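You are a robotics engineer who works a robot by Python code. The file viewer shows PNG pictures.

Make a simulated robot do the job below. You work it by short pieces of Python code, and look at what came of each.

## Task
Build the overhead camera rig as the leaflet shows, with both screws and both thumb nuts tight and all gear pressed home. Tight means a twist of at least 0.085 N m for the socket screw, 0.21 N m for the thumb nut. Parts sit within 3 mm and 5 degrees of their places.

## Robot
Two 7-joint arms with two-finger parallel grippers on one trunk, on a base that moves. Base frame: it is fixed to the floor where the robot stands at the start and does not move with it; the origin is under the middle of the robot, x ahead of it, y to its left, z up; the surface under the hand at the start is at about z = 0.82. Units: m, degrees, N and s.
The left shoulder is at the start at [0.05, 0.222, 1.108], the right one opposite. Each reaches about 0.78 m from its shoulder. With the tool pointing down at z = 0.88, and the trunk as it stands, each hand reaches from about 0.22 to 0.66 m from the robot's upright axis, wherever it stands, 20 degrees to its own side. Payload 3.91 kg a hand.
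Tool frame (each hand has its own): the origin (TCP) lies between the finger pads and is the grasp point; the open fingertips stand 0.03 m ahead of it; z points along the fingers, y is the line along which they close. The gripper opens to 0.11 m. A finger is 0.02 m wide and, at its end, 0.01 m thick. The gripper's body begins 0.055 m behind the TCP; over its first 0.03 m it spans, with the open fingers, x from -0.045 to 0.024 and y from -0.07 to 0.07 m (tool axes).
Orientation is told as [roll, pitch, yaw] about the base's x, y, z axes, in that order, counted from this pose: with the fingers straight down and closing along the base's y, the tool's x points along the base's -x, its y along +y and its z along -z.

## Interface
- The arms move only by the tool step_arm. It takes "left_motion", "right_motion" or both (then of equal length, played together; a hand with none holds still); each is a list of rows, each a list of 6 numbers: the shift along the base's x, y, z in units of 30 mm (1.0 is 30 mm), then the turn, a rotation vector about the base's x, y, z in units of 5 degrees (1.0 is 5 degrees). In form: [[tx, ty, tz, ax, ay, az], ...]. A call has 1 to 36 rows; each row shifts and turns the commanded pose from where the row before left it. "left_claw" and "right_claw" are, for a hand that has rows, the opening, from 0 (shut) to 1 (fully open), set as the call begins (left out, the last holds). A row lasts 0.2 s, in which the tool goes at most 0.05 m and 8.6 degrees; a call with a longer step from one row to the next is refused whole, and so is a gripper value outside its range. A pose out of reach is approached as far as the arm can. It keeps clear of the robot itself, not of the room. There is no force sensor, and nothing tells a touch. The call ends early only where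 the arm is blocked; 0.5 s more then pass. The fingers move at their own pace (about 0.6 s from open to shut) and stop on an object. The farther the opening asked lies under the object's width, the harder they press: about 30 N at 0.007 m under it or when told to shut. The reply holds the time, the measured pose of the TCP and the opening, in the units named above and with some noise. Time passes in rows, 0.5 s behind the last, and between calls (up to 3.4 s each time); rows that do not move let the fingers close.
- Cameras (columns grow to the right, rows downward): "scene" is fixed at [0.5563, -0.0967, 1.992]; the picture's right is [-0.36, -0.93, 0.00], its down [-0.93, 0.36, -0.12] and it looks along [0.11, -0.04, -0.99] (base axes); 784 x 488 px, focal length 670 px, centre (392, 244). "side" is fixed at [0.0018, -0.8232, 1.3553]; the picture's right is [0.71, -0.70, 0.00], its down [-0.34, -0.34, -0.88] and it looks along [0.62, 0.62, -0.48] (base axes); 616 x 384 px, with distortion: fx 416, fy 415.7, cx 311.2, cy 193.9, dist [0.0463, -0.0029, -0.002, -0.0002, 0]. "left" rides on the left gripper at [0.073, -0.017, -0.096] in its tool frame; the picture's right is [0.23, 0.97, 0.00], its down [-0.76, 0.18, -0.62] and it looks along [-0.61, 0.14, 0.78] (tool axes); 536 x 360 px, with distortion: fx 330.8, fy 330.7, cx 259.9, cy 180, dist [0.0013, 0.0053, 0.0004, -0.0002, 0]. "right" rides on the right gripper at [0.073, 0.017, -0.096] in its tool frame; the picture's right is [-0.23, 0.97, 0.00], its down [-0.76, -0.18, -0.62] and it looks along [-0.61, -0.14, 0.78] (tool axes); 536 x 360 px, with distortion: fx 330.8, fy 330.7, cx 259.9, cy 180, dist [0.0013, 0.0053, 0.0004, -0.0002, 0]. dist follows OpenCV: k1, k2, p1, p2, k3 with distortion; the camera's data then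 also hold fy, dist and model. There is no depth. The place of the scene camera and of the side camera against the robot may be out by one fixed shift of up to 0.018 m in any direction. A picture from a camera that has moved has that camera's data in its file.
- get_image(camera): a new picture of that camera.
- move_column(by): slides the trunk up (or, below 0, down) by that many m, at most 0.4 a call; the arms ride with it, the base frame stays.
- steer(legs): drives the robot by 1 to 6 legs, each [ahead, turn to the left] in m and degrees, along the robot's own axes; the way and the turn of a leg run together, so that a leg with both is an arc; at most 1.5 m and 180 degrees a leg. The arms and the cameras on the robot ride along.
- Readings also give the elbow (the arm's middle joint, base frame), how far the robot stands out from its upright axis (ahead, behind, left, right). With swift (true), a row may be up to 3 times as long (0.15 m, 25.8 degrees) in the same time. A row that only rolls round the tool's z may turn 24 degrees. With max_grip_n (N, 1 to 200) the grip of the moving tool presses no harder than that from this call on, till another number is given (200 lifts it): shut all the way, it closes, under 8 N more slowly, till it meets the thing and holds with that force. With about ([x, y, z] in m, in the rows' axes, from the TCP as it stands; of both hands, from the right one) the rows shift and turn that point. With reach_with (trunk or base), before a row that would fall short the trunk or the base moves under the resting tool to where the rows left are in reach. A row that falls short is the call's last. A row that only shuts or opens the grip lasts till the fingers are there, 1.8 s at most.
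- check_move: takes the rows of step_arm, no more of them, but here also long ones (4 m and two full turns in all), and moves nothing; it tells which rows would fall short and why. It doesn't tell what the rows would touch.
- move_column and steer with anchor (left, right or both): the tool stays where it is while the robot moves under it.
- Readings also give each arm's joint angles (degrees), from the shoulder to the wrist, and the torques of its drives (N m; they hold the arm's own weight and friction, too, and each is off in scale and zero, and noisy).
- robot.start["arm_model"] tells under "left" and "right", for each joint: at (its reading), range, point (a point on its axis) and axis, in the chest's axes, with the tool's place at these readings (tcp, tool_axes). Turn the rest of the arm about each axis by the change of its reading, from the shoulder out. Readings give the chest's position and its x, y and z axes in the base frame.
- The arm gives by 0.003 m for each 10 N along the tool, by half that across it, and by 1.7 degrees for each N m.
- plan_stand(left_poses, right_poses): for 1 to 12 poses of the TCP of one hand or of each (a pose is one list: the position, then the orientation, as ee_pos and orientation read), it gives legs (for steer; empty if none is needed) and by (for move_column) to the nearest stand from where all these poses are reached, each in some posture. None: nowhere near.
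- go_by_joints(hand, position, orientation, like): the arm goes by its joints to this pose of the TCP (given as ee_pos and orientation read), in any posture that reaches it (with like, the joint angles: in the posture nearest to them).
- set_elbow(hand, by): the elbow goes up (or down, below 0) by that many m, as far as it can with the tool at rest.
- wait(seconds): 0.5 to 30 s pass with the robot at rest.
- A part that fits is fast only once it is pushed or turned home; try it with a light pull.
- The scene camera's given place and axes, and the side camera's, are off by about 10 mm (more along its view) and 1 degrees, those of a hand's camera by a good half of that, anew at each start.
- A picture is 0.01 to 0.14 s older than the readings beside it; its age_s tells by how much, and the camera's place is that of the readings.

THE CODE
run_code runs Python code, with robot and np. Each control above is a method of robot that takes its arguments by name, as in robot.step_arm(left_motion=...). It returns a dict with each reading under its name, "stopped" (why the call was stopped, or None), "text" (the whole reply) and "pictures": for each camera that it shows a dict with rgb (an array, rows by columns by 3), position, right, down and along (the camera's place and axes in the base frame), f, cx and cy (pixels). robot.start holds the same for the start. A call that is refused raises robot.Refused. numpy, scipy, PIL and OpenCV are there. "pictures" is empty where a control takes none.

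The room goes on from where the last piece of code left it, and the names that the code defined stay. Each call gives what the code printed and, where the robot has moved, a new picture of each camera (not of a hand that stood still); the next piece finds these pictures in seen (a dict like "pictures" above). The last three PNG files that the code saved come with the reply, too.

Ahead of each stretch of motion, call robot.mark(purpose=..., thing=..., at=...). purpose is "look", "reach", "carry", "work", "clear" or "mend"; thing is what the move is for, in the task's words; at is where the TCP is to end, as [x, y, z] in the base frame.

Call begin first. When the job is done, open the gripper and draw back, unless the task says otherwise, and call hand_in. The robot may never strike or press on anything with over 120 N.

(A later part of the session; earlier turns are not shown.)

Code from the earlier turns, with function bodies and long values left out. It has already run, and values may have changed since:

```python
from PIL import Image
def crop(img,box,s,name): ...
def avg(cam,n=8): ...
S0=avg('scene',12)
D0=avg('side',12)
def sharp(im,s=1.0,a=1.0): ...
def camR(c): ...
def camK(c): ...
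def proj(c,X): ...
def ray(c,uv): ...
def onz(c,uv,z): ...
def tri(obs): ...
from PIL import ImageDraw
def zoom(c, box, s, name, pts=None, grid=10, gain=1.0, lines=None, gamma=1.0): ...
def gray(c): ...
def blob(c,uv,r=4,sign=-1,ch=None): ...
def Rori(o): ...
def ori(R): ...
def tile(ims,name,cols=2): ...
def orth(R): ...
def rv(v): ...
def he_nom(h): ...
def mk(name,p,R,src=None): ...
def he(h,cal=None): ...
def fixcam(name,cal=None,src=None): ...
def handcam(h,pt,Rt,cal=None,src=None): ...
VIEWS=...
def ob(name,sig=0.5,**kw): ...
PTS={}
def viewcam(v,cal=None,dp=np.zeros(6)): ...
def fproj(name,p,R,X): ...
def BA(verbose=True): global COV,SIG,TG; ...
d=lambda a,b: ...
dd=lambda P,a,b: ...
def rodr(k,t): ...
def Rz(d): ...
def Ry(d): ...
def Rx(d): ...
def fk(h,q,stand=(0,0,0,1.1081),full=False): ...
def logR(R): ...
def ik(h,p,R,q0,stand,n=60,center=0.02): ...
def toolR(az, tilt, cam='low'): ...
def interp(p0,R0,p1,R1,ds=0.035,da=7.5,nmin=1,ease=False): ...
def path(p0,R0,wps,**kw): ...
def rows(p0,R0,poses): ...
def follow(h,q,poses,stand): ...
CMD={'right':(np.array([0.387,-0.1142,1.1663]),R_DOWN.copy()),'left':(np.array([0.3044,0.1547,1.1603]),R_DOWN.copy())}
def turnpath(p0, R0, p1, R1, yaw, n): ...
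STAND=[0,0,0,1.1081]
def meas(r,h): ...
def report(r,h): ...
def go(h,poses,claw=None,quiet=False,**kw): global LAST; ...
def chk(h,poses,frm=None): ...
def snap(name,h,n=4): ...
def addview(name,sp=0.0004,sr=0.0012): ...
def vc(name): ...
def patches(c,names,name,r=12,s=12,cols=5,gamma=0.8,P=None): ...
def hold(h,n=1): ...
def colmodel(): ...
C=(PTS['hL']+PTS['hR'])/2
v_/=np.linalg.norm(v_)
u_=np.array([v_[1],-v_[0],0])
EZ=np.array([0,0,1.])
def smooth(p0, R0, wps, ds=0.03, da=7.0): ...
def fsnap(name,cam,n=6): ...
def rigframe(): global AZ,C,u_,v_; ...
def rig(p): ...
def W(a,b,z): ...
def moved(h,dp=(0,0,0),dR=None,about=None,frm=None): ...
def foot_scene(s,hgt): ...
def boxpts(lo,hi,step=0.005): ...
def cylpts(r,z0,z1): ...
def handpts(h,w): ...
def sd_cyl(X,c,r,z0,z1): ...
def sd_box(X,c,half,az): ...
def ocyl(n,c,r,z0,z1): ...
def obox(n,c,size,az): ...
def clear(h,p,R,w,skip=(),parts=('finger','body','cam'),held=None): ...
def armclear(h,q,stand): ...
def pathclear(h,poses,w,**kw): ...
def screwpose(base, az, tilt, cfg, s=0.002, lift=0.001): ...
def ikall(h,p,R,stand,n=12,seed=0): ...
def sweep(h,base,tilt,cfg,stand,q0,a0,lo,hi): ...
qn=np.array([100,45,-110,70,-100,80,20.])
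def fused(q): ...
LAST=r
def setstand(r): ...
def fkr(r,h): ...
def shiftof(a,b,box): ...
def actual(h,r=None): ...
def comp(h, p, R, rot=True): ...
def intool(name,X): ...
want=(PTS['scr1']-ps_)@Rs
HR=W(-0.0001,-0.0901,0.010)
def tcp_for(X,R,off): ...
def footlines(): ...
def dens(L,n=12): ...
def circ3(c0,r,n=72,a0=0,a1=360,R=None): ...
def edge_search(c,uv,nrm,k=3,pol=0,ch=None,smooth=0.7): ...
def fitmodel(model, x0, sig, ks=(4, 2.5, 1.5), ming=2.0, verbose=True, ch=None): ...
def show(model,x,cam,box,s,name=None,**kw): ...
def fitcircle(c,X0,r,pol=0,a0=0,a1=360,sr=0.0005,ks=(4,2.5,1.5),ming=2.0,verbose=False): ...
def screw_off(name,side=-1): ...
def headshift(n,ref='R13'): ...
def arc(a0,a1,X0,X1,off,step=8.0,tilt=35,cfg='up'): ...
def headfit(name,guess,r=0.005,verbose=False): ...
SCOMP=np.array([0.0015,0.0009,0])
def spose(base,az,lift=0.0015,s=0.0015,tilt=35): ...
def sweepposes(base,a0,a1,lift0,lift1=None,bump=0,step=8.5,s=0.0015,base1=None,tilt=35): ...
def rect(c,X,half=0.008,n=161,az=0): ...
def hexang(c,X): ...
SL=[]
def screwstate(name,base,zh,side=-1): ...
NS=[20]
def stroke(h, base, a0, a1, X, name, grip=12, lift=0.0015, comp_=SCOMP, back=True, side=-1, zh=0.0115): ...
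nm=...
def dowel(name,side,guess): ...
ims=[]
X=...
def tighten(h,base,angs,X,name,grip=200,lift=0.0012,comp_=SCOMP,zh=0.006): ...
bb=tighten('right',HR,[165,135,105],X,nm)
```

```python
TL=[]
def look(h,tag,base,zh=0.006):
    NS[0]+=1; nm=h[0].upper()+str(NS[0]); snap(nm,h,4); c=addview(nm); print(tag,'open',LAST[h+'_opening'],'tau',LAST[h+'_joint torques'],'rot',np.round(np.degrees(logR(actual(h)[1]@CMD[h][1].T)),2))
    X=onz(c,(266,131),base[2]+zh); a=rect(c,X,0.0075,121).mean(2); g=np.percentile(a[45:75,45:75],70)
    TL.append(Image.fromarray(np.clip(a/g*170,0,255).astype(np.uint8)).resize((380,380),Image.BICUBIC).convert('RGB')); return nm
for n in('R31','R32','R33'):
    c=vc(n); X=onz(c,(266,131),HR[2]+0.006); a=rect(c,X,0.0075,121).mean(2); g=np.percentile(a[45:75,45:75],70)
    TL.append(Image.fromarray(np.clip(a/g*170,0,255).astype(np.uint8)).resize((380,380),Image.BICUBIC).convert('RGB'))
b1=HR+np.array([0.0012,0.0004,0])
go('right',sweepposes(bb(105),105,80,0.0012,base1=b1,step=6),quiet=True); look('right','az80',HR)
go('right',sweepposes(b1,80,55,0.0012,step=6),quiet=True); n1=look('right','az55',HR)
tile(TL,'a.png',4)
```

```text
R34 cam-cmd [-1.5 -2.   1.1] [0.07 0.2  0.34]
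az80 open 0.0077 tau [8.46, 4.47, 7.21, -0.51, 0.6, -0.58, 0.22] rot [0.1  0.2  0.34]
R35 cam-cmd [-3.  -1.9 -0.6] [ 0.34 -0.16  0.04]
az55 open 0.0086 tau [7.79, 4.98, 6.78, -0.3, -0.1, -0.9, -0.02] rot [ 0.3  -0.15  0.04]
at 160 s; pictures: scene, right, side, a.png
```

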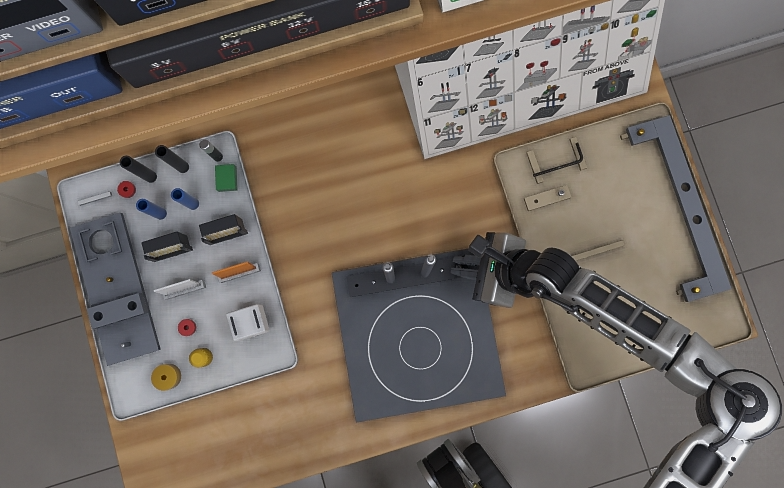

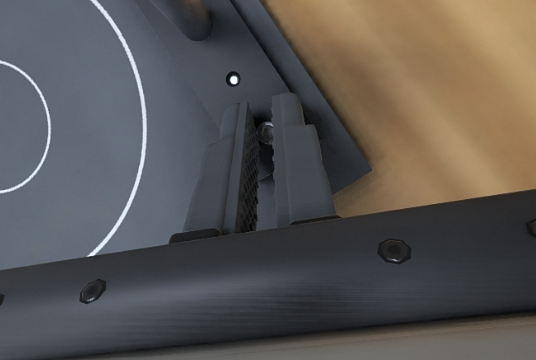

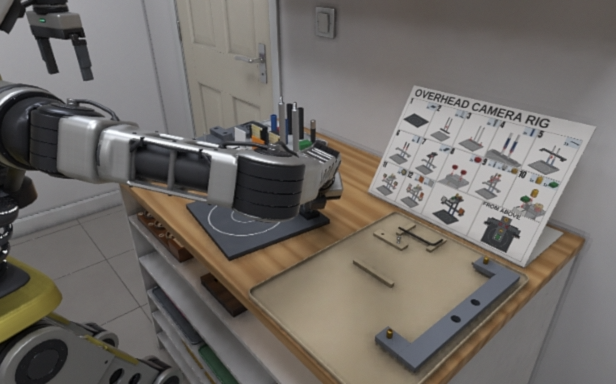

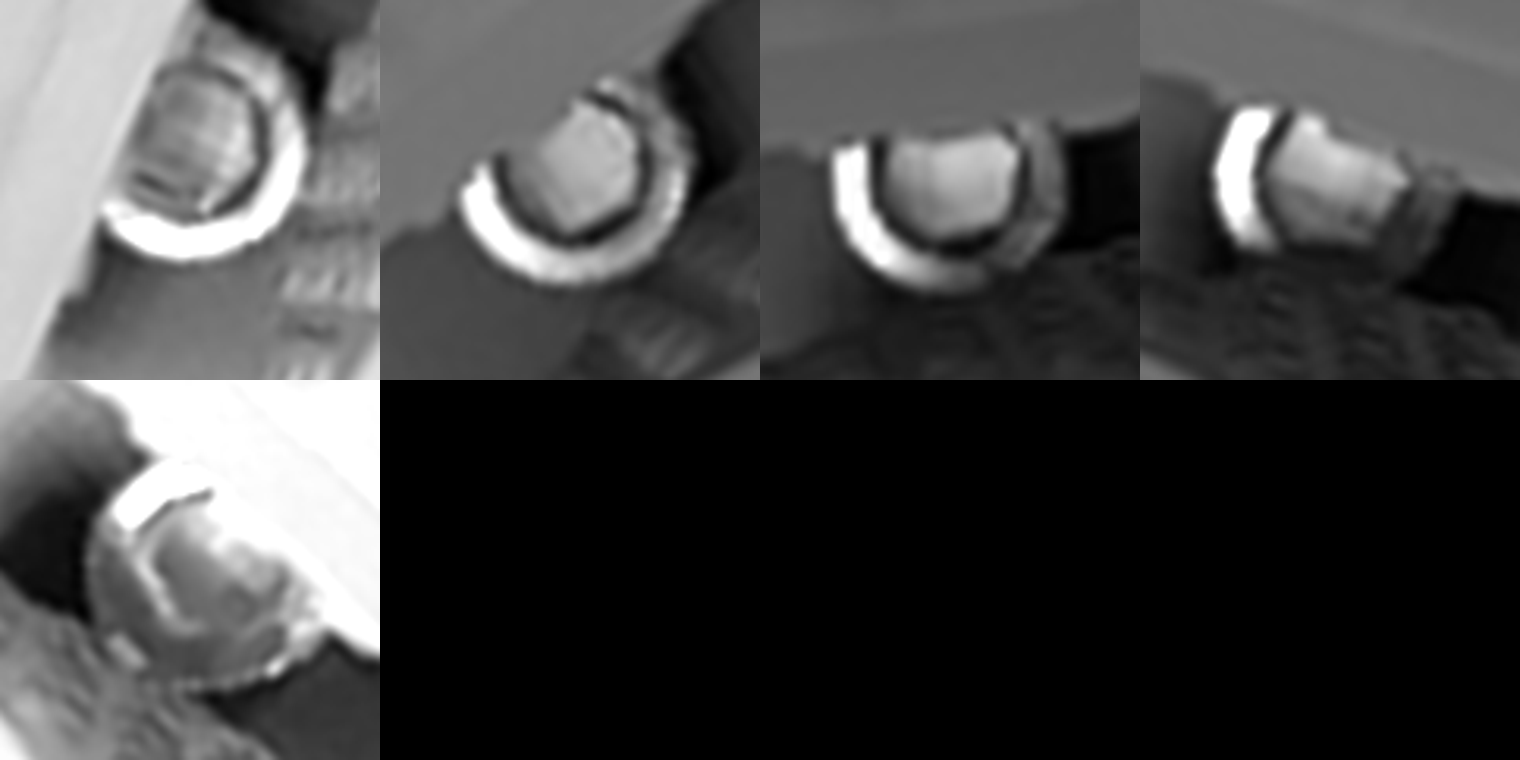

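```python
go('right',hold('right'),claw=0.17,quiet=True); n2=look('right','open az55',HR)
c=vc(n2); X,rr_,mm=headfit(n2,onz(c,(266,131),HR[2]+0.006),r=0.0047); Xd=dowel(n2,-1,W(0,-.06,.01)+(X-HR)*[1,1,0]); d_=X-c['position']
print(np.round(rig(X)-rig(Xd),2),rr_,np.array([d_@u_,d_@v_])/d_[2])
def wr(n,Xc=None,half=0.006):
    c=vc(n); X=onz(c,(266,131),HR[2]+0.006) if Xc is None else Xc; a=rect(c,X,half,161).mean(2); g=np.percentile(a[60:100,60:100],60)
    im=Image.fromarray(np.clip((a/g)**0.9*150,0,255).astype(np.uint8)).resize((400,400),Image.BICUBIC).convert('RGB'); ImageDraw.Draw(im).text((3,3),n,fill=(255,0,0)); return im
tile([wr(n) for n in('R29','R30','R31','R32','R33','R34','R35',n2)],'a.png',4)
```

```text
R36 cam-cmd [-1.4 -2.6  0.2] [ 0.23 -0.18 -0.02]
open az55 open 0.0187 tau [7.18, 3.94, 6.71, 0.44, 0.26, -0.5, -0.1] rot [ 0.32 -0.12 -0.09]
[  0.02 -29.78   6.  ] 0.0046049085964557975 [ 0.0703 -0.1331]
code50:7: RuntimeWarning: invalid value encountered in power
  im=Image.fromarray(np.clip((a/g)**0.9*150,0,255).astype(np.uint8)).resize((400,400),Image.BICUBIC).convert('RGB'); ImageDraw.Draw(im).text((3,3),n,fill=(255,0,0)); return im
code50:7: RuntimeWarning: invalid value encountered in cast
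  im=Image.fromarray(np.clip((a/g)**0.9*150,0,255).astype(np.uint8)).resize((400,400),Image.BICUBIC).convert('RGB'); ImageDraw.Draw(im).text((3,3),n,fill=(255,0,0)); return im
at 161 s; pictures: scene, right, side, a.png
```

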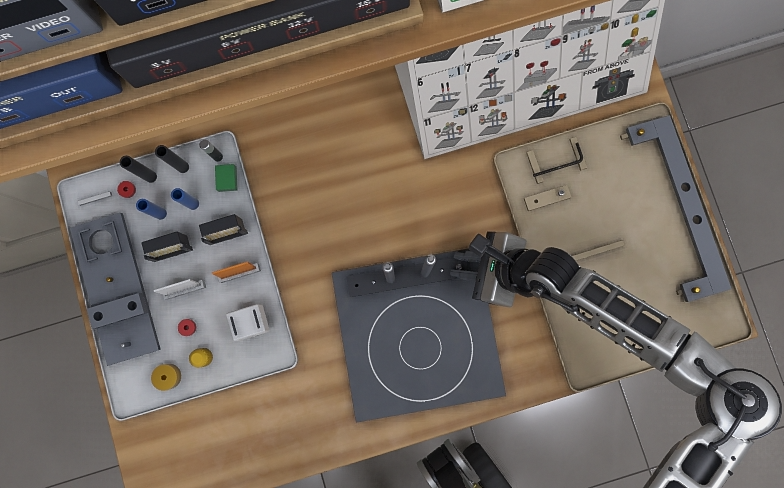

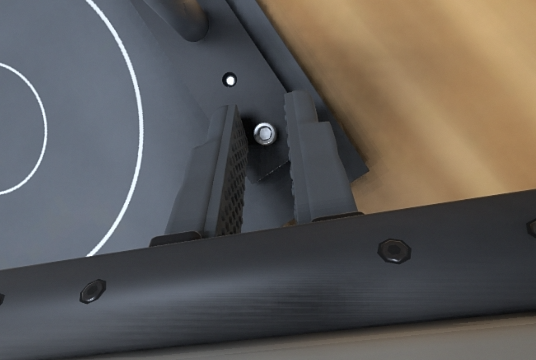

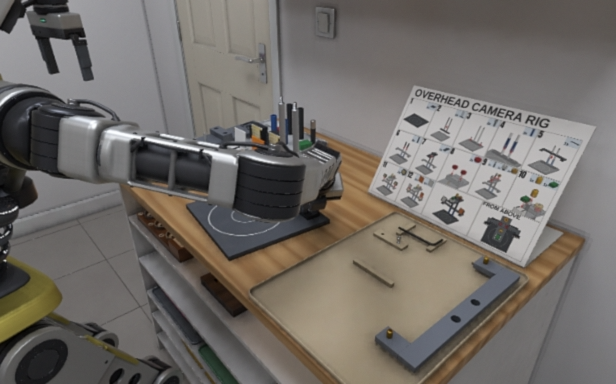

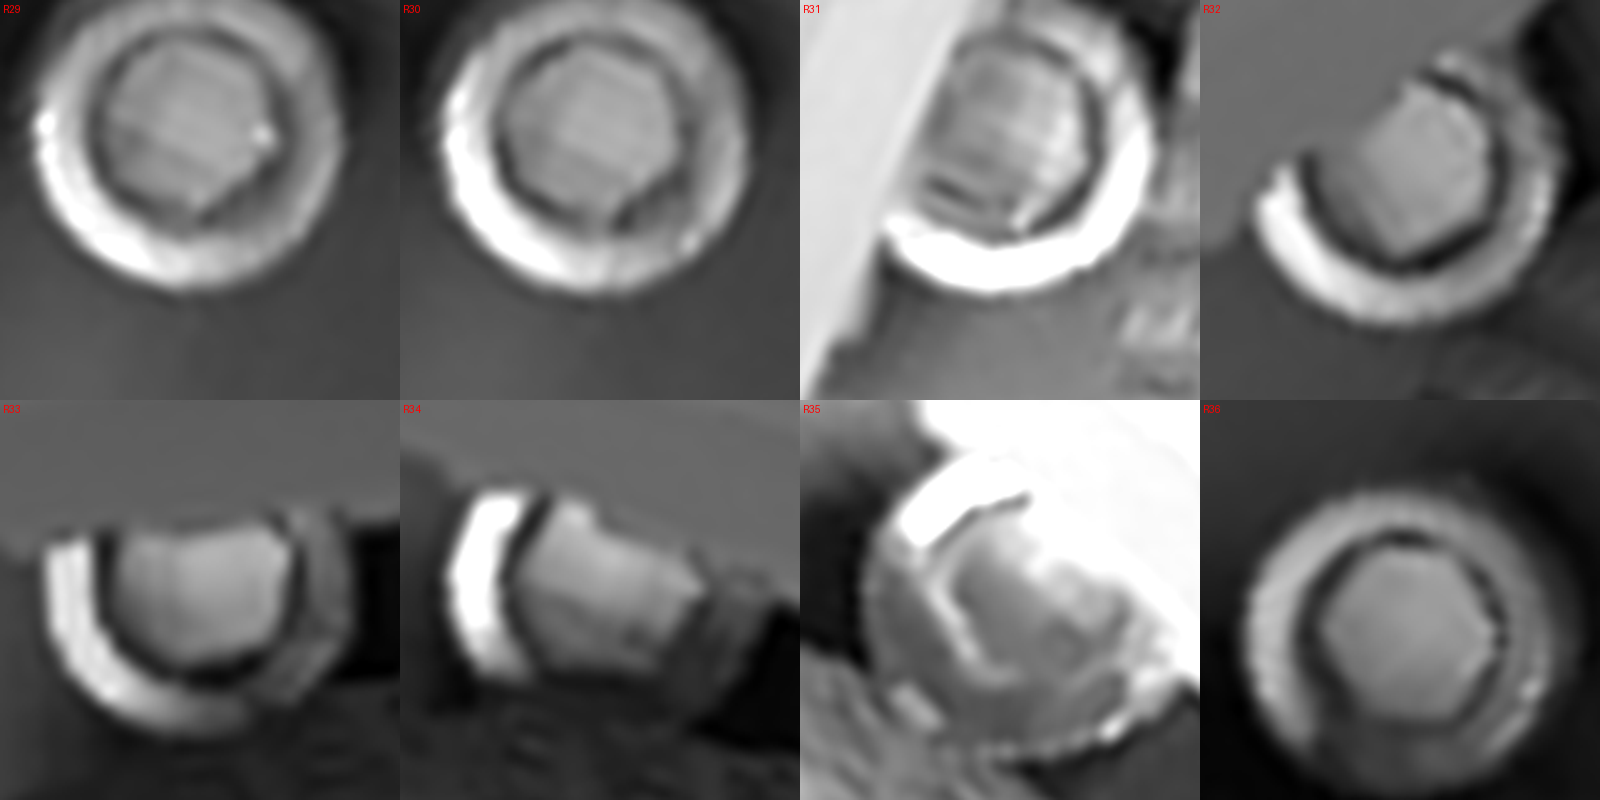

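```python
HL=W(-0.0006,0.0899,0.010)
ocyl('screwR',HR,0.005,C[2],C[2]+0.016)
for h in('right','left'):
    ok=[a for a in range(-260,60,5) if clear(h,*spose(HL,a),0.019,skip=('foot','plate'))[0]>0.004]; print(h,ok[0],ok[-1],len(ok))
print('right',sweep('right',HL,35,'up',STAND,qn,-20,-200,-5))
qL=np.array([100,45,-100,70,100,-80,20.])
for hd in(-45,-55,-65):
    st=(0.065,0.008,hd,1.11)
    for q0 in ikall('left',*spose(HL,-90),st,10)[:4]:
        print(hd,np.round(q0),sweep('left',HL,35,'up',st,q0,-90,-200,-5))
```

```text
right -200 -5 40
left -200 -5 38
right [(-5, [90, 40, -106, 101, -130, 72, 92]), (-105, [85, -1, -109, 22, -95, 106, 142])]
-45 [ 79.  84. -94.  99. 109. -47. 140.] [(-75, [59, 86, -73, 107, 91, -43, 167]), (-200, [85, 41, -102, 42, 113, -109, 26])]
-45 [  10.   51.    8.   99. -105.   86.  -39.] [(-5, [48, 68, -58, 118, -141, 88, 87]), (-200, [86, 41, -102, 42, -66, 109, -154])]
-45 [  98.   84. -114.   99.  -69.   45.  -41.] [(-5, [71, 71, -84, 118, -137, 82, 93]), (-200, [86, 41, -102, 42, -66, 109, -154])]
-45 [-41. 107.  14.  99. 131. -34. 128.] [(-50, [-37, 143, -13, 117, 158, 12, 158]), (-140, [-65, 125, 27, 69, 160, -69, 64])]
-55 [  83.  101. -100.  105.  111.  -45.  136.] [(-40, [-29, 143, -30, 125, 163, 21, 164]), (-200, [84, 62, -98, 58, 113, -107, 31])]
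-55 [ -12.   49.   34.  105. -104.   88.  -41.] [(-5, [-32, 103, 7, 126, -133, 69, 107]), (-200, [85, 62, -101, 58, -66, 107, -149])]
-55 [ 101.  102. -115.  105.  -73.   49.  -42.] [(-5, [60, 87, -77, 126, -137, 79, 97]), (-200, [85, 62, -101, 58, -66, 107, -149])]
-55 [ 26. 104. -54. 105. 129. -34. 126.] [(-40, [-29, 143, -30, 125, 163, 21, 164]), (-200, [83, 62, -97, 58, 112, -108, 31])]
-65 [  92.  119. -107.  108.  110.  -49.  133.] [(-35, [-17, 138, -49, 130, 163, 25, 164]), (-200, [74, 80, -87, 68, 111, -107, 33])]
-65 [ -29.   42.   56.  108. -101.   90.  -44.] [(-5, [-44, 61, 39, 131, -146, 90, 79]), (-200, [-53, 110, 17, 68, -46, 93, -156])]
-65 [ 114.  124. -116.  108.  -81.   61.  -43.] [(-5, [64, 105, -88, 131, -137, 72, 101]), (-200, [71, 80, -83, 68, -70, 107, -147])]
-65 [ 59. 117. -89. 108. 129. -36. 121.] [(-35, [-17, 138, -49, 130, 163, 25, 164]), (-200, [74, 80, -87, 68, 111, -107, 33])]
at 161 s; pictures: none, as the robot has not moved
```

```python
ps_,Rs=screwpose(PTS['scr2']-EZ*0.006,15,35,'up',s=0.002,lift=-0.003)
p,R=CMD['right']; pre=ps_+EZ*0.016+[0.0012,0.001,0]
ps=smooth(p,R,[(p+EZ*0.022-R[:,2]*0.005,R),((p+pre)/2+EZ*0.035,rv(0.55*logR(Rs@R.T))@R),(pre+EZ*0.012+[-0.003,0.012,0],Rs),(pre,Rs)],ds=0.025)
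print(len(ps),pathclear('right',ps,0.02,skip=('foot','screwR')),chk('right',ps))
robot.mark(purpose='reach',thing='socket screw',at=ps_.tolist())
r=go('right',ps,claw=0.2)
def nsnap(h,n=4):
    NS[0]+=1; nm=h[0].upper()+str(NS[0]); snap(nm,h,n); return nm,addview(nm)
nm,c=nsnap('right')
X,rr_,mm=headfit(nm,PTS['scr2'],r=0.0048); print(X,rr_,PTS['scr2'])
show(*mm,(220,80,320,170),8,'a.png')
```

```text
10 ((0.0318, 'finger', 'table'), 9) True
t=163.1 right cmd [ 0.6617 -0.444   0.8833] meas-cmd [-1.5 -1.5  0.8] [0.16 0.04 0.11] fk-cmd [-2.2 -1.1 -0.1] [0.22 0.01 0.28] open 0.0217
   q [ 69.1  87.4 -85.8  76.6 -76.2  39.6 -17.8] tau [6.06, 5.74, 7.39, -0.18, 0.11, -0.58, 0.02] chest z 1.1298 stopped: None
R37 cam-cmd [-1.8 -1.5 -0.3] [ 0.25 -0.1   0.25]
[ 0.6723 -0.4432  0.846 ] 0.00416030137331482 [ 0.6711 -0.4422  0.846 ]
at 163 s; pictures: scene, right, side, a.png
```

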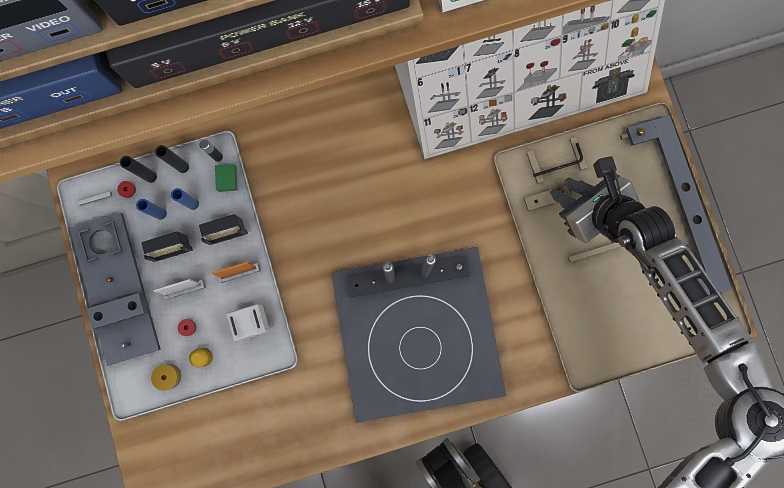

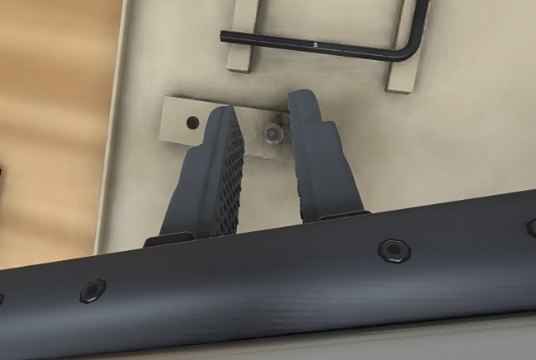

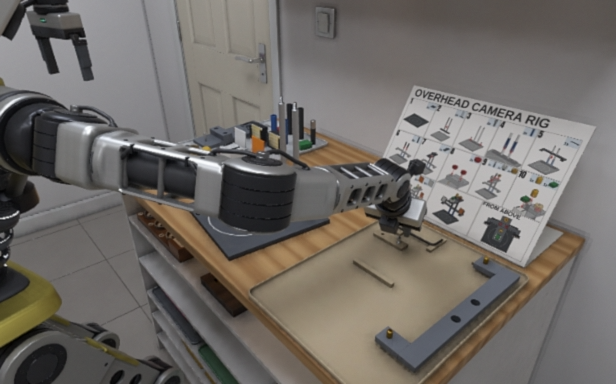

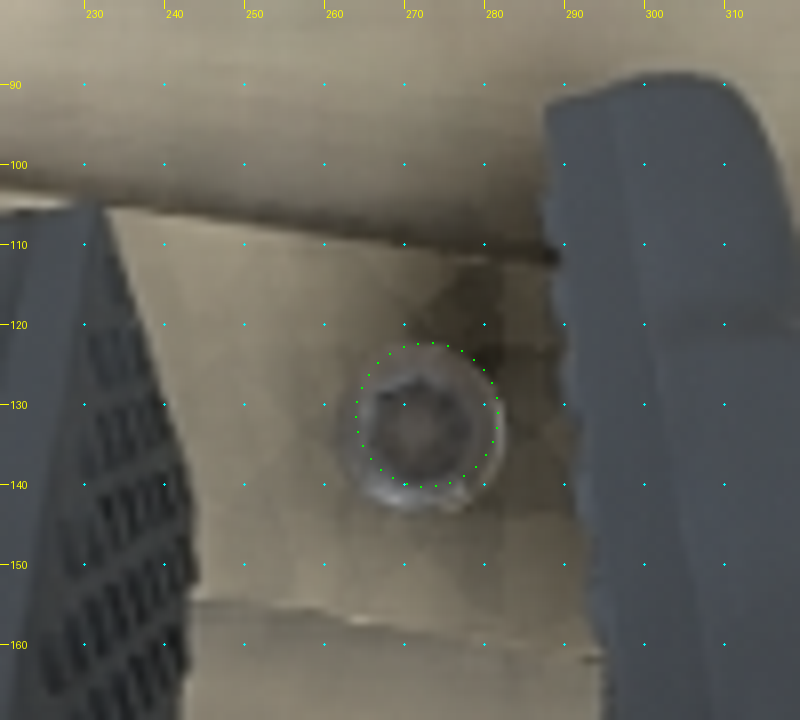

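```python
X=onz(c,(271.9,133.0),0.846); print(X)
ps_,Rs=screwpose(X-EZ*0.006,15,35,'up',s=0.002,lift=-0.003)
def vcomp(h,nm,p): # command for a wanted real position, from the fused pose of view nm
    return np.array(p)-(VIEWS[nm]['p']-CMD[h][0])
r=go('right',path(*CMD['right'],[(vcomp('right',nm,ps_),Rs)],ds=0.005))
r=go('right',hold('right'),claw=0,max_grip_n=20)
n0,c=nsnap('right',3)
assert 0.008<LAST['right_opening']<0.0105
A0=-20; Rh=toolR(A0,35,'up'); top_t=want.copy()
ph=tcp_for(HL+EZ*0.027,Rh,top_t)+[0.001,0.001,0]
robot.mark(purpose='carry',thing='socket screw',at=ph.tolist())
p,R=CMD['right']
ps=path(p,R,[(p+EZ*0.009,R)],ds=0.003)
ps+=smooth(*ps[-1],[(p+EZ*0.035+[-0.01,0.01,0],R),(W(-0.075,-0.11,0.085),toolR(0,35,'up')),(W(-0.075,0.04,0.08),Rh),(ph-u_*0.015+EZ*0.006+v_*0.002,Rh),(ph,Rh)],ds=0.028)
print(len(ps),pathclear('right',ps,0.01),chk('right',ps))
r=go('right',ps)
nm,c=nsnap('right',5)
zoom(c,(200,70,400,190),7,'a.png',pts=proj(c,[W(0,.06,.01),HL]))
```

```text
[ 0.6716 -0.4427  0.846 ]
t=164.2 right cmd [ 0.6626 -0.4444  0.8671] meas-cmd [-1.4 -2.   0.9] [0.16 0.04 0.11] fk-cmd [-2.1 -2.1  0.9] [ 0.18 -0.11  0.22] open 0.0217
   q [ 67.3  86.3 -86.6  75.1 -74.5  37.1 -19.4] tau [5.7, 5.61, 6.7, -0.35, 0.26, -0.73, -0.07] chest z 1.1298 stopped: None
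t=165.3 right cmd [ 0.6626 -0.4444  0.8671] meas-cmd [-1.5 -1.9  0.9] [0.16 0.04 0.11] fk-cmd [-2.2 -1.3  0.8] [ 0.27 -0.09  0.23] open 0.009
   q [ 67.3  86.3 -86.6  75.2 -74.5  37.1 -19.3] tau [6.49, 5.98, 6.8, -0.54, 0.28, -0.67, -0.01] chest z 1.1298 stopped: None
R38 cam-cmd [-1.2 -2.7 -0.3] [ 0.18 -0.08  0.23]
22 ((0.0116, 'cam', 'rodL'), 21) True
t=170.2 right cmd [ 0.6446 -0.0463  0.8896] meas-cmd [-1.8 -2.5  1.1] [0.19 0.04 0.31] fk-cmd [-1.  -1.6  0.7] [0.2  0.09 0.2 ] open 0.009
   q [  75.2   35.9  -85.8   96.  -137.1   89.9   95.8] tau [12.83, 1.85, 6.97, 1.3, -0.54, -0.13, 0.05] chest z 1.13 stopped: None
R39 cam-cmd [-2.1 -2.2  0. ] [0.08 0.12 0.2 ]
at 170 s; pictures: scene, right, side, a.png
```

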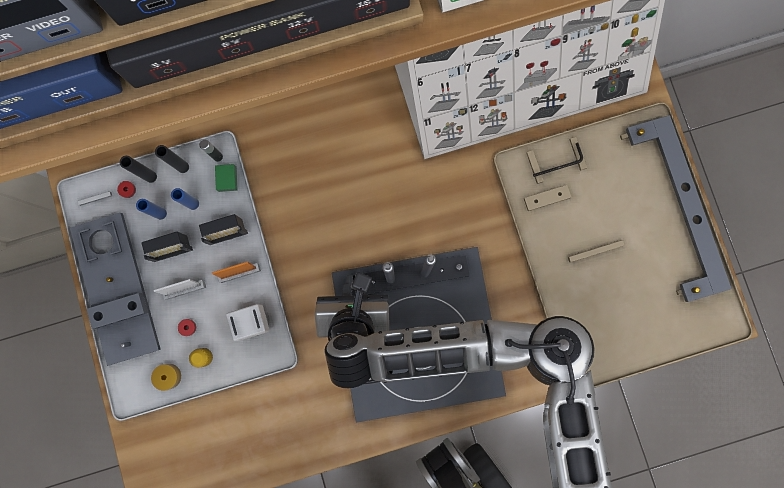

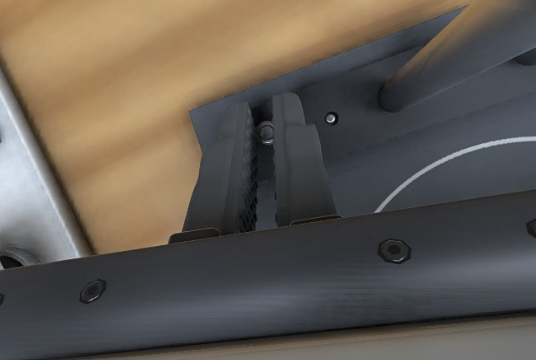

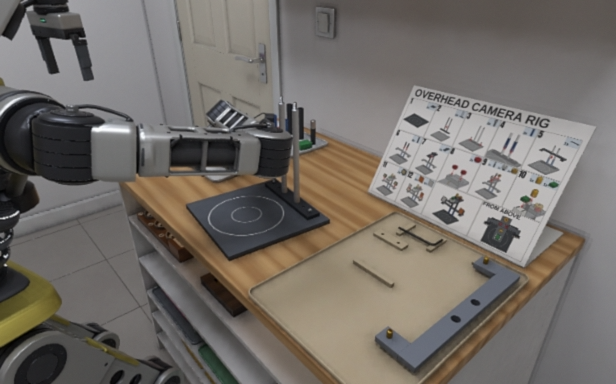

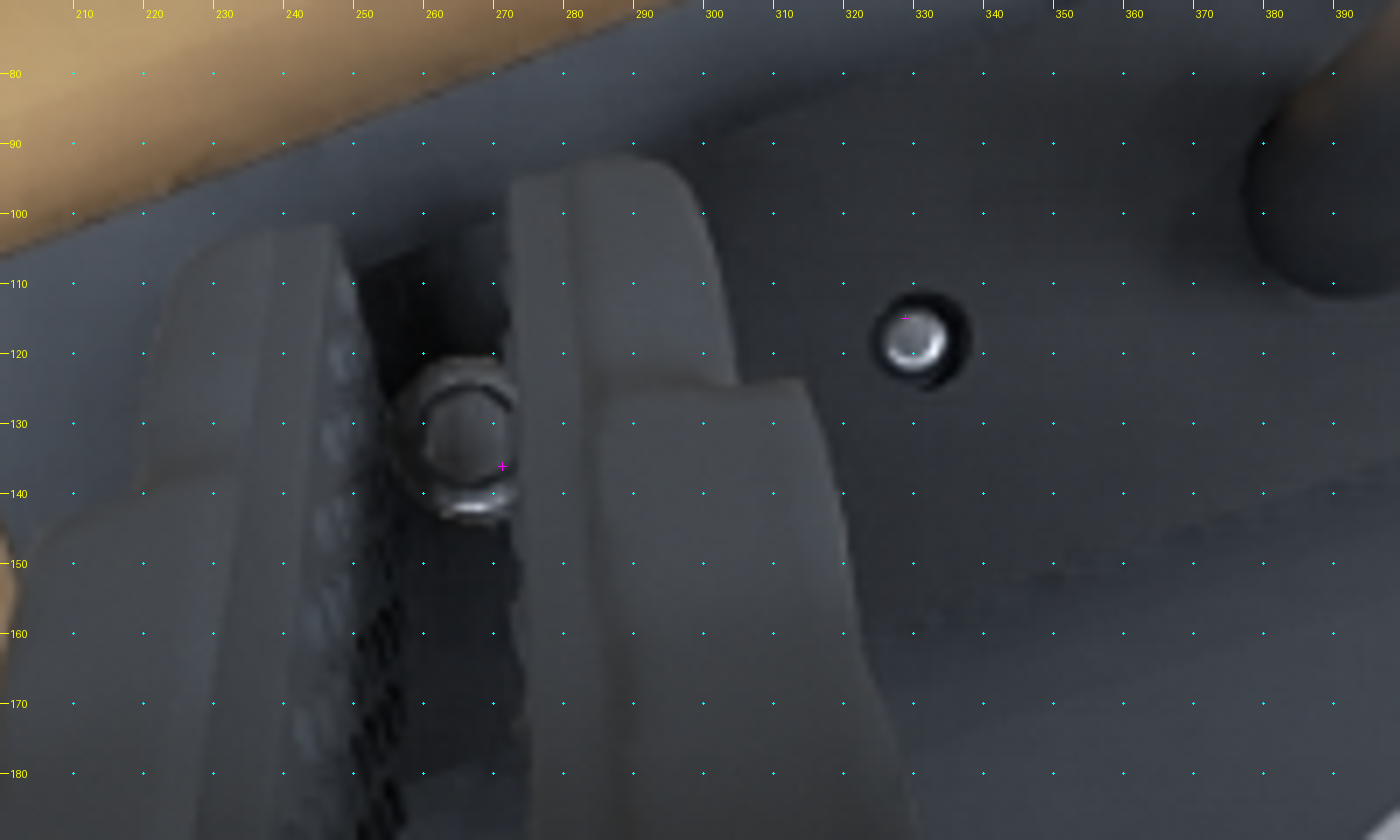

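```python
c=vc(nm); V=VIEWS[nm]; top=V['p']+V['R']@want
Xt=onz(c,(266.6,131.9),top[2]); top_t=intool(nm,Xt)
Xd=dowel(nm,1,onz(c,(331.2,118.2),HL[2])); o=rig(Xt)-rig(Xd)-[0,30,0]; print(rig(Xt),rig(Xd),o,'corner',rig(onz(c,(188.6,110.6),C[2])))
ref=nm
r=go('right',path(*CMD['right'],[moved('right',-u_*o[0]/1000-v_*o[1]/1000-EZ*0.0035)],nmin=2))
nm,c=nsnap('right',4); V=VIEWS[nm]; top=V['p']+V['R']@top_t
Xd=dowel(nm,1,W(-0.001,0.059,0.01)); o=rig(top)-rig(Xd)-[0,30,0]; print(rig(top),rig(Xd),o)
zoom(c,(240,90,360,160),8,'a.png',pts=proj(c,[Xd,top]))
```

```text
[-0.66 88.8  37.54] [-1.83 59.53 10.  ] [ 1.17 -0.73 27.54] corner [ 28.2  129.39   0.  ]
t=170.8 right cmd [ 0.6436 -0.0453  0.8861] meas-cmd [-1.4 -2.7 -0.7] [0.19 0.04 0.21] fk-cmd [-1.7 -2.2  0.5] [0.29 0.03 0.16] open 0.009
   q [  74.8   35.9  -86.    96.2 -137.5   89.7   96.3] tau [12.52, 1.03, 6.67, 1.68, -0.57, -0.03, 0.06] chest z 1.1299 stopped: None
R40 cam-cmd [-1.5 -2.2 -0.3] [ 0.18 -0.12  0.3 ]
[-1.67 89.36 33.3 ] [-1.22 59.98 10.  ] [-0.45 -0.62 23.3 ]
at 171 s; pictures: scene, right, side, a.png
```

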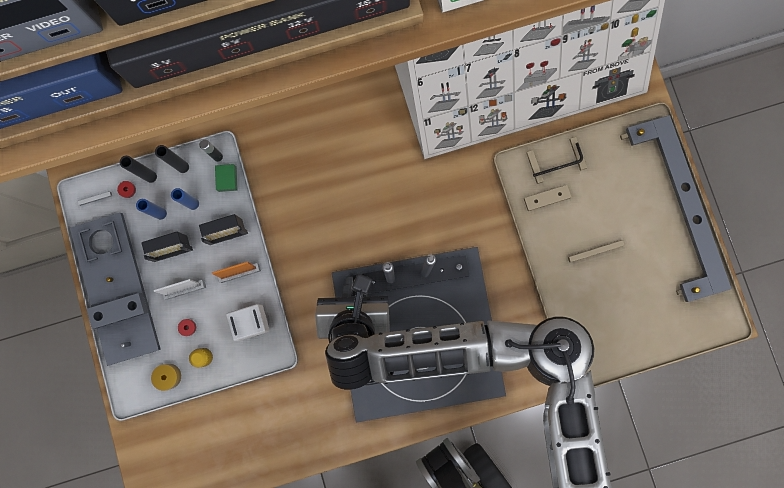

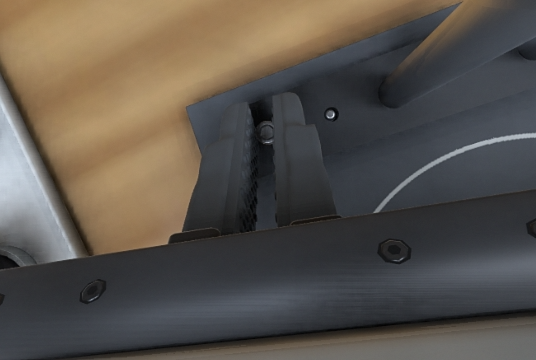

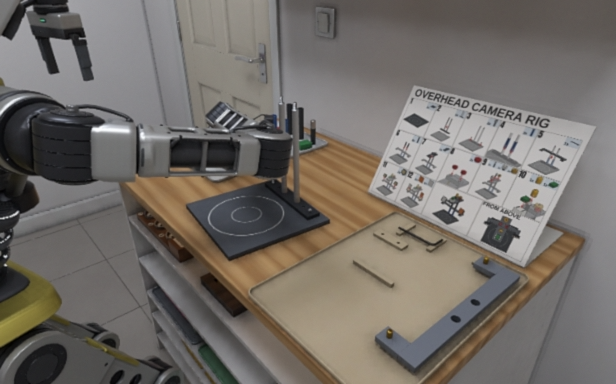

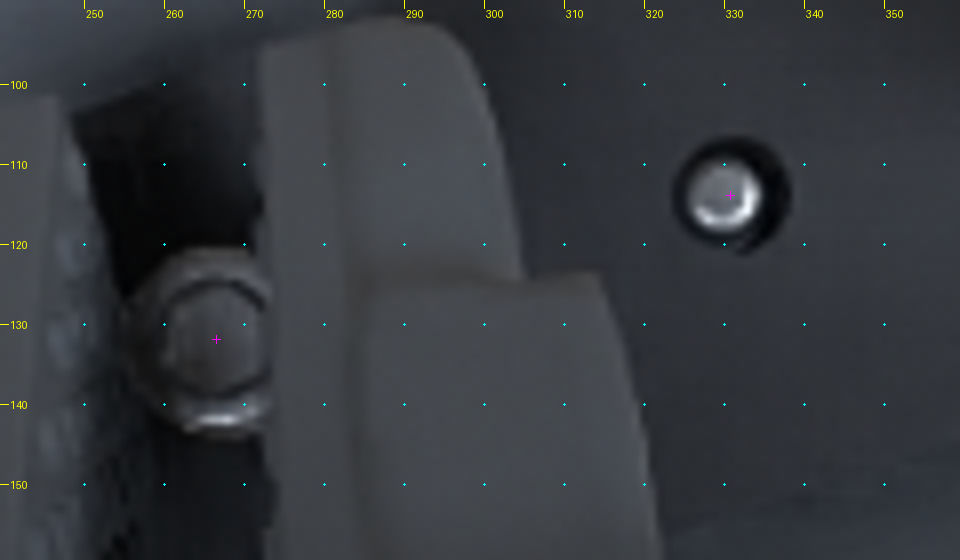

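```python
dxy=u_*0.0004+v_*0.0007
r=go('right',path(*CMD['right'],[moved('right',dxy-EZ*0.0005),moved('right',dxy-EZ*0.006)],ds=0.002))
nm,c=nsnap('right',3); hs=headshift(nm,ref); print(hs,rig(VIEWS[nm]['p']+VIEWS[nm]['R']@top_t))
assert np.abs(hs).max()<1.5
r=go('right',path(*CMD['right'],[moved('right',-EZ*0.006)],ds=0.002))
nm,c=nsnap('right',3); hs=headshift(nm,ref); print(hs,rig(VIEWS[nm]['p']+VIEWS[nm]['R']@top_t))
zoom(c,(240,90,360,160),8,'a.png')
p,R=CMD['right']; ax0=p+R@top_t; print(rig(ax0))
ps=arc(-20,-95,ax0,ax0-EZ*0.0005,top_t); print(pathclear('right',ps,0.01,skip=('foot','plate')),chk('right',ps))
Q,E=follow('right',np.array(LAST['right_joint angles']),ps,STAND); print(np.round(Q[::3]),E.max(),min(armclear('right',q,STAND) for q in Q))
```

```text
t=171.9 right cmd [ 0.6441 -0.0447  0.8801] meas-cmd [-1.9 -2.3  0.9] [0.19 0.04 0.21] fk-cmd [-1.7 -2.1  1.1] [ 0.2  -0.06  0.19] open 0.009
   q [  74.3   35.6  -86.3   95.7 -138.1   89.2   96.5] tau [12.33, 1.31, 6.85, 1.38, -0.51, -0.04, 0.0] chest z 1.1299 stopped: None
R41 cam-cmd [-2.5 -1.9 -0.5] [0.17 0.05 0.15]
[-0.0013 -0.0266] [-1.77 90.19 27.99]
t=173.3 right cmd [ 0.6441 -0.0447  0.8741] meas-cmd [-0.9 -2.1  1.3] [ 0.04 -0.12  0.06] fk-cmd [-1.8 -1.7  1.1] [ 0.06 -0.07  0.09] open 0.009
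   q [  73.7   35.3  -86.6   95.2 -138.7   88.8   96.8] tau [12.84, 0.02, 7.35, 1.37, -0.32, -0.54, -0.05] chest z 1.13 stopped: None
R42 cam-cmd [-2.6 -2.8  0.1] [ 0.05 -0.04  0.04]
[-0.0465 -1.6088] [-1.44 90.12 22.3 ]
[-0.34 92.35 21.5 ]
((0.0149, 'cam', 'rodL'), 0) True
[[  85.   32.  -99.   92. -129.   88.  107.]
 [  91.   22. -107.   79. -116.   93.  124.]
 [  90.   13. -109.   61. -105.   98.  135.]
 [  88.    4. -110.   37.  -96.  104.  142.]] 0.0001900428645574852 (0.06, 'fore', 'rodL')
at 173 s; pictures: scene, right, side, a.png
```

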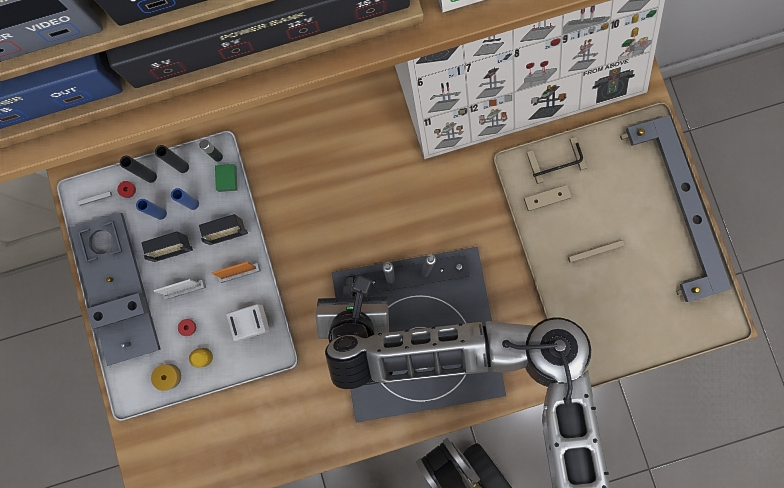

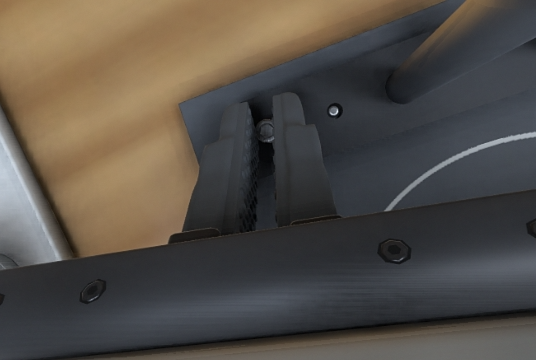

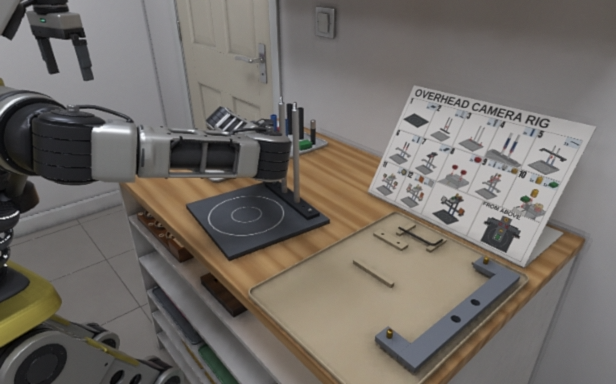

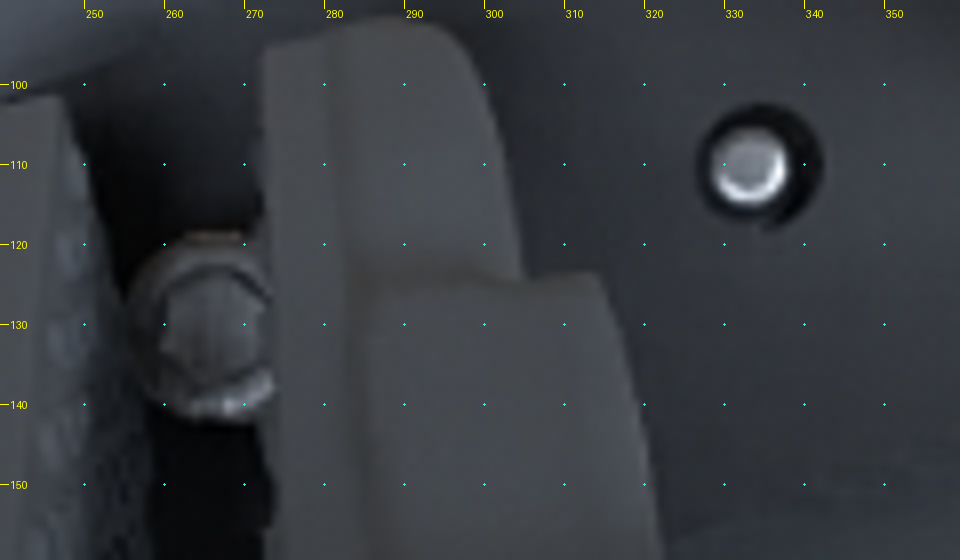

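```python
print('bench leg',onz(vc('R2'),(414,157),0),onz(vc('R2'),(300,196),0))
V=VIEWS[nm]; top=V['p']+V['R']@top_t; top_t=intool(nm,onz(c,proj(c,top)[0]+hs,top[2])); ax0=p+R@top_t
ps=arc(-20,-92,ax0,ax0-EZ*0.0005+[0,-0.0007,0],top_t)
robot.mark(purpose='work',thing='socket screw',at=ps[-1][0].tolist())
r=go('right',ps,max_grip_n=12)
r=go('right',hold('right'),claw=0.2)
nm,c=nsnap('right',4)
zoom(c,(210,50,330,160),7,'a.png')
p,R=CMD['right']
Rpark=toolR(-5,35,'up'); ppark=np.array([0.50,-0.30,1.0])
ps=smooth(p,R,[(p+EZ*0.02-R[:,2]*0.015,R),(W(-0.10,0.09,0.12),toolR(-60,35,'up')),(ppark,Rpark)],ds=0.035)
print(len(ps),pathclear('right',ps,0.02,skip=('foot',)),chk('right',ps))
Q,E=follow('right',np.array(LAST['right_joint angles']),ps,STAND); print(E.max(),min(armclear('right',q,STAND) for q in Q))
print('left hand at',CMD['left'][0], 'dist',min(np.linalg.norm(fk('right',q,STAND,True)[2][5]-CMD['left'][0]) for q in Q))
```

```text
bench leg [-1.2594 -0.9364  0.    ] [-1.4664 -0.2139  0.    ]
t=175.5 right cmd [ 0.6559 -0.0378  0.8736] meas-cmd [-2.  -0.2  1.2] [-0.1   0.09 -0.16] fk-cmd [-2.3 -1.   1.4] [-0.06  0.09 -0.23] open 0.009
   q [  77.     6.2  -83.6   39.9 -124.8  110.3  138. ] tau [13.34, 0.61, 3.85, 0.18, 0.23, 0.46, 0.02] chest z 1.1335 stopped: None
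t=176.1 right cmd [ 0.6559 -0.0378  0.8736] meas-cmd [-1.7 -1.8 -0.1] [0.   0.08 0.24] fk-cmd [-2.4 -2.7  0.8] [-0.08  0.09  0.17] open 0.022
   q [  76.9    6.8  -83.7   40.9 -124.8  110.3  138. ] tau [15.74, -0.15, 4.43, 0.75, -0.26, 0.33, -0.06] chest z 1.1334 stopped: None
R43 cam-cmd [-2.5 -1.7 -0.6] [-0.    0.07  0.27]
16 ((0.0421, 'finger', 'plate'), 0) True
0.0001911611633295185 (0.0642, 'fore', 'rodL')
left hand at [0.3193 0.2359 1.1603] dist 0.24983524918484046
at 176 s; pictures: scene, right, side, a.png
```

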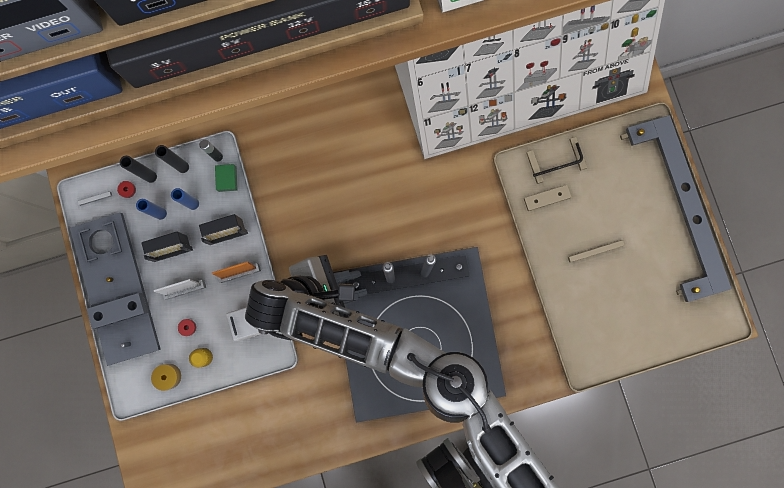

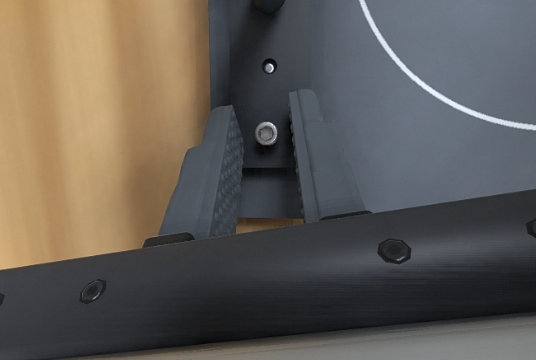

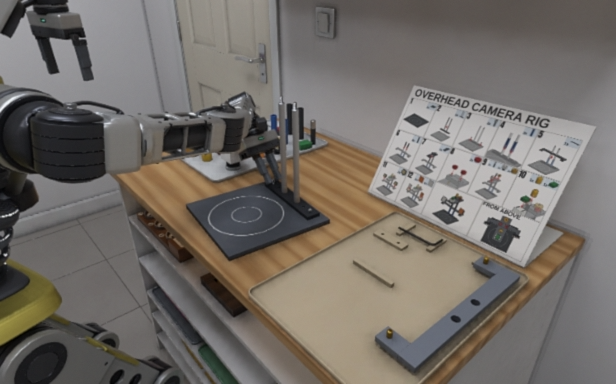

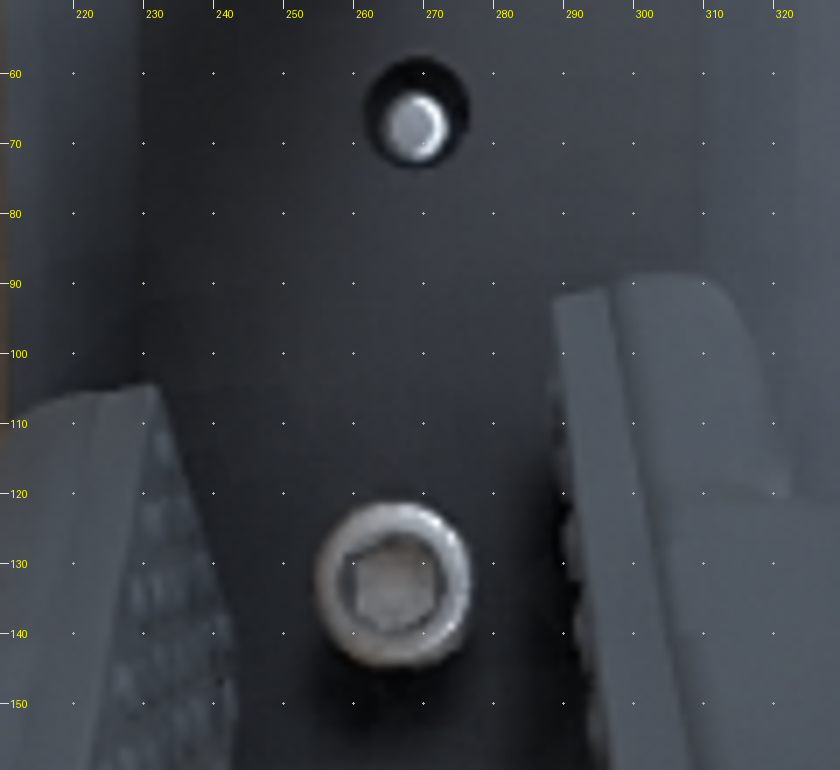

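```python
robot.mark(purpose='clear',thing='socket screw',at=ppark.tolist())
r=go('right',ps)
SC=fixcam('scene',src=S0); SD=fixcam('side',src=D0)
for n in ['ft2b','blue1','blue2','blk1','blk2','mast','cw','nut1','or1','or2','wh1','wh2','headh1','headh2','barh1','barh2','barNa1b']: print(n,PTS[n])
T=lambda a,b:tri([(SC,a),(SD,b)])
print('lamp2 top back-right',T((234.5,213.6),(285,134.3)),'lamp1',T((177.3,231),(267,126.5)))
print('green top',T((233.8,189.3),(300,145)),T((232.3,163.6),(311,142.3)),T((214.5,165),(306.5,139.3)))
print('cam top',T((233.3,340.3),(219.5,147.5)),T((264.3,331),(229.5,152)),T((257,303.7),(242.3,147.6)))
print('yellow top',T((196.6,358),(206,145.6)),'head corners',T((157.5,349.8),(207,147)),T((106.5,365.5),(192.5,139.3)),'pin',T((122.2,345),(204,131.6)))
```

```text
t=179.8 right cmd [ 0.5 -0.3  1. ] meas-cmd [-2.8 -3.3  1.1] [ 0.32 -0.13 -0.07] fk-cmd [-2.7 -3.7 -0.4] [ 0.26 -0.21 -0.11] open 0.022
   q [ 123.4  108.  -109.5  139.1 -114.5   83.4   51.1] tau [1.55, -5.07, 5.61, -0.28, -0.37, -0.33, 0.05] chest z 1.1227 stopped: None
ft2b [ 0.3835 -0.343   0.824 ]
blue1 [0.9046 0.2282 0.9097]
blue2 [0.8997 0.1678 0.9097]
blk1 [0.9751 0.2222 0.934 ]
blk2 [0.9699 0.1622 0.934 ]
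mast [0.9634 0.0976 0.9094]
cw [0.6291 0.3097 0.8493]
nut1 [0.6955 0.2489 0.8399]
or1 [0.7574 0.1627 0.8938]
or2 [0.7524 0.1005 0.8938]
wh1 [0.7656 0.2628 0.8938]
wh2 [0.7605 0.2004 0.8938]
headh1 [0.767  0.3762 0.8605]
headh2 [0.7622 0.3162 0.8605]
barh1 [ 0.6001 -0.6477  0.8431]
barh2 [ 0.5402 -0.6421  0.8431]
barNa1b [ 0.4173 -0.5672  0.8324]
lamp2 top back-right (array([0.8362, 0.0934, 0.8937]), [array([-0.2,  0.5]), array([ 0.3, -0. ])]) lamp1 (array([0.8456, 0.1926, 0.8917]), [array([ 0. , -0.1]), array([-0.,  0.])])
green top (array([0.8918, 0.087 , 0.843 ]), [array([ 0.3, -0.7]), array([-0.4,  0. ])]) (array([0.9343, 0.0748, 0.844 ]), [array([-0.2,  0.5]), array([ 0.3, -0. ])]) (array([0.9438, 0.1052, 0.8435]), [array([-0.2,  0.6]), array([ 0.3, -0. ])])
cam top (array([0.6407, 0.169 , 0.8849]), [array([ 0. , -0.1]), array([-0.1,  0. ])]) (array([0.6364, 0.1148, 0.8881]), [array([ 0.2, -0.6]), array([-0.4,  0. ])]) (array([0.6816, 0.1111, 0.8895]), [array([-0.1,  0.3]), array([ 0.2, -0. ])])
yellow top (array([0.6376, 0.239 , 0.8716]), [array([ 0.2, -0.6]), array([-0.3, -0. ])]) head corners (array([0.6796, 0.3076, 0.8346]), [array([ 0.4, -1.4]), array([-0.8, -0. ])]) (array([0.6855, 0.4   , 0.8341]), [array([ 0.1, -0.3]), array([-0.2, -0. ])]) pin (array([0.7036, 0.3491, 0.8704]), [array([ 0. , -0.1]), array([-0., -0.])])
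at 180 s; pictures: scene, right, side
```

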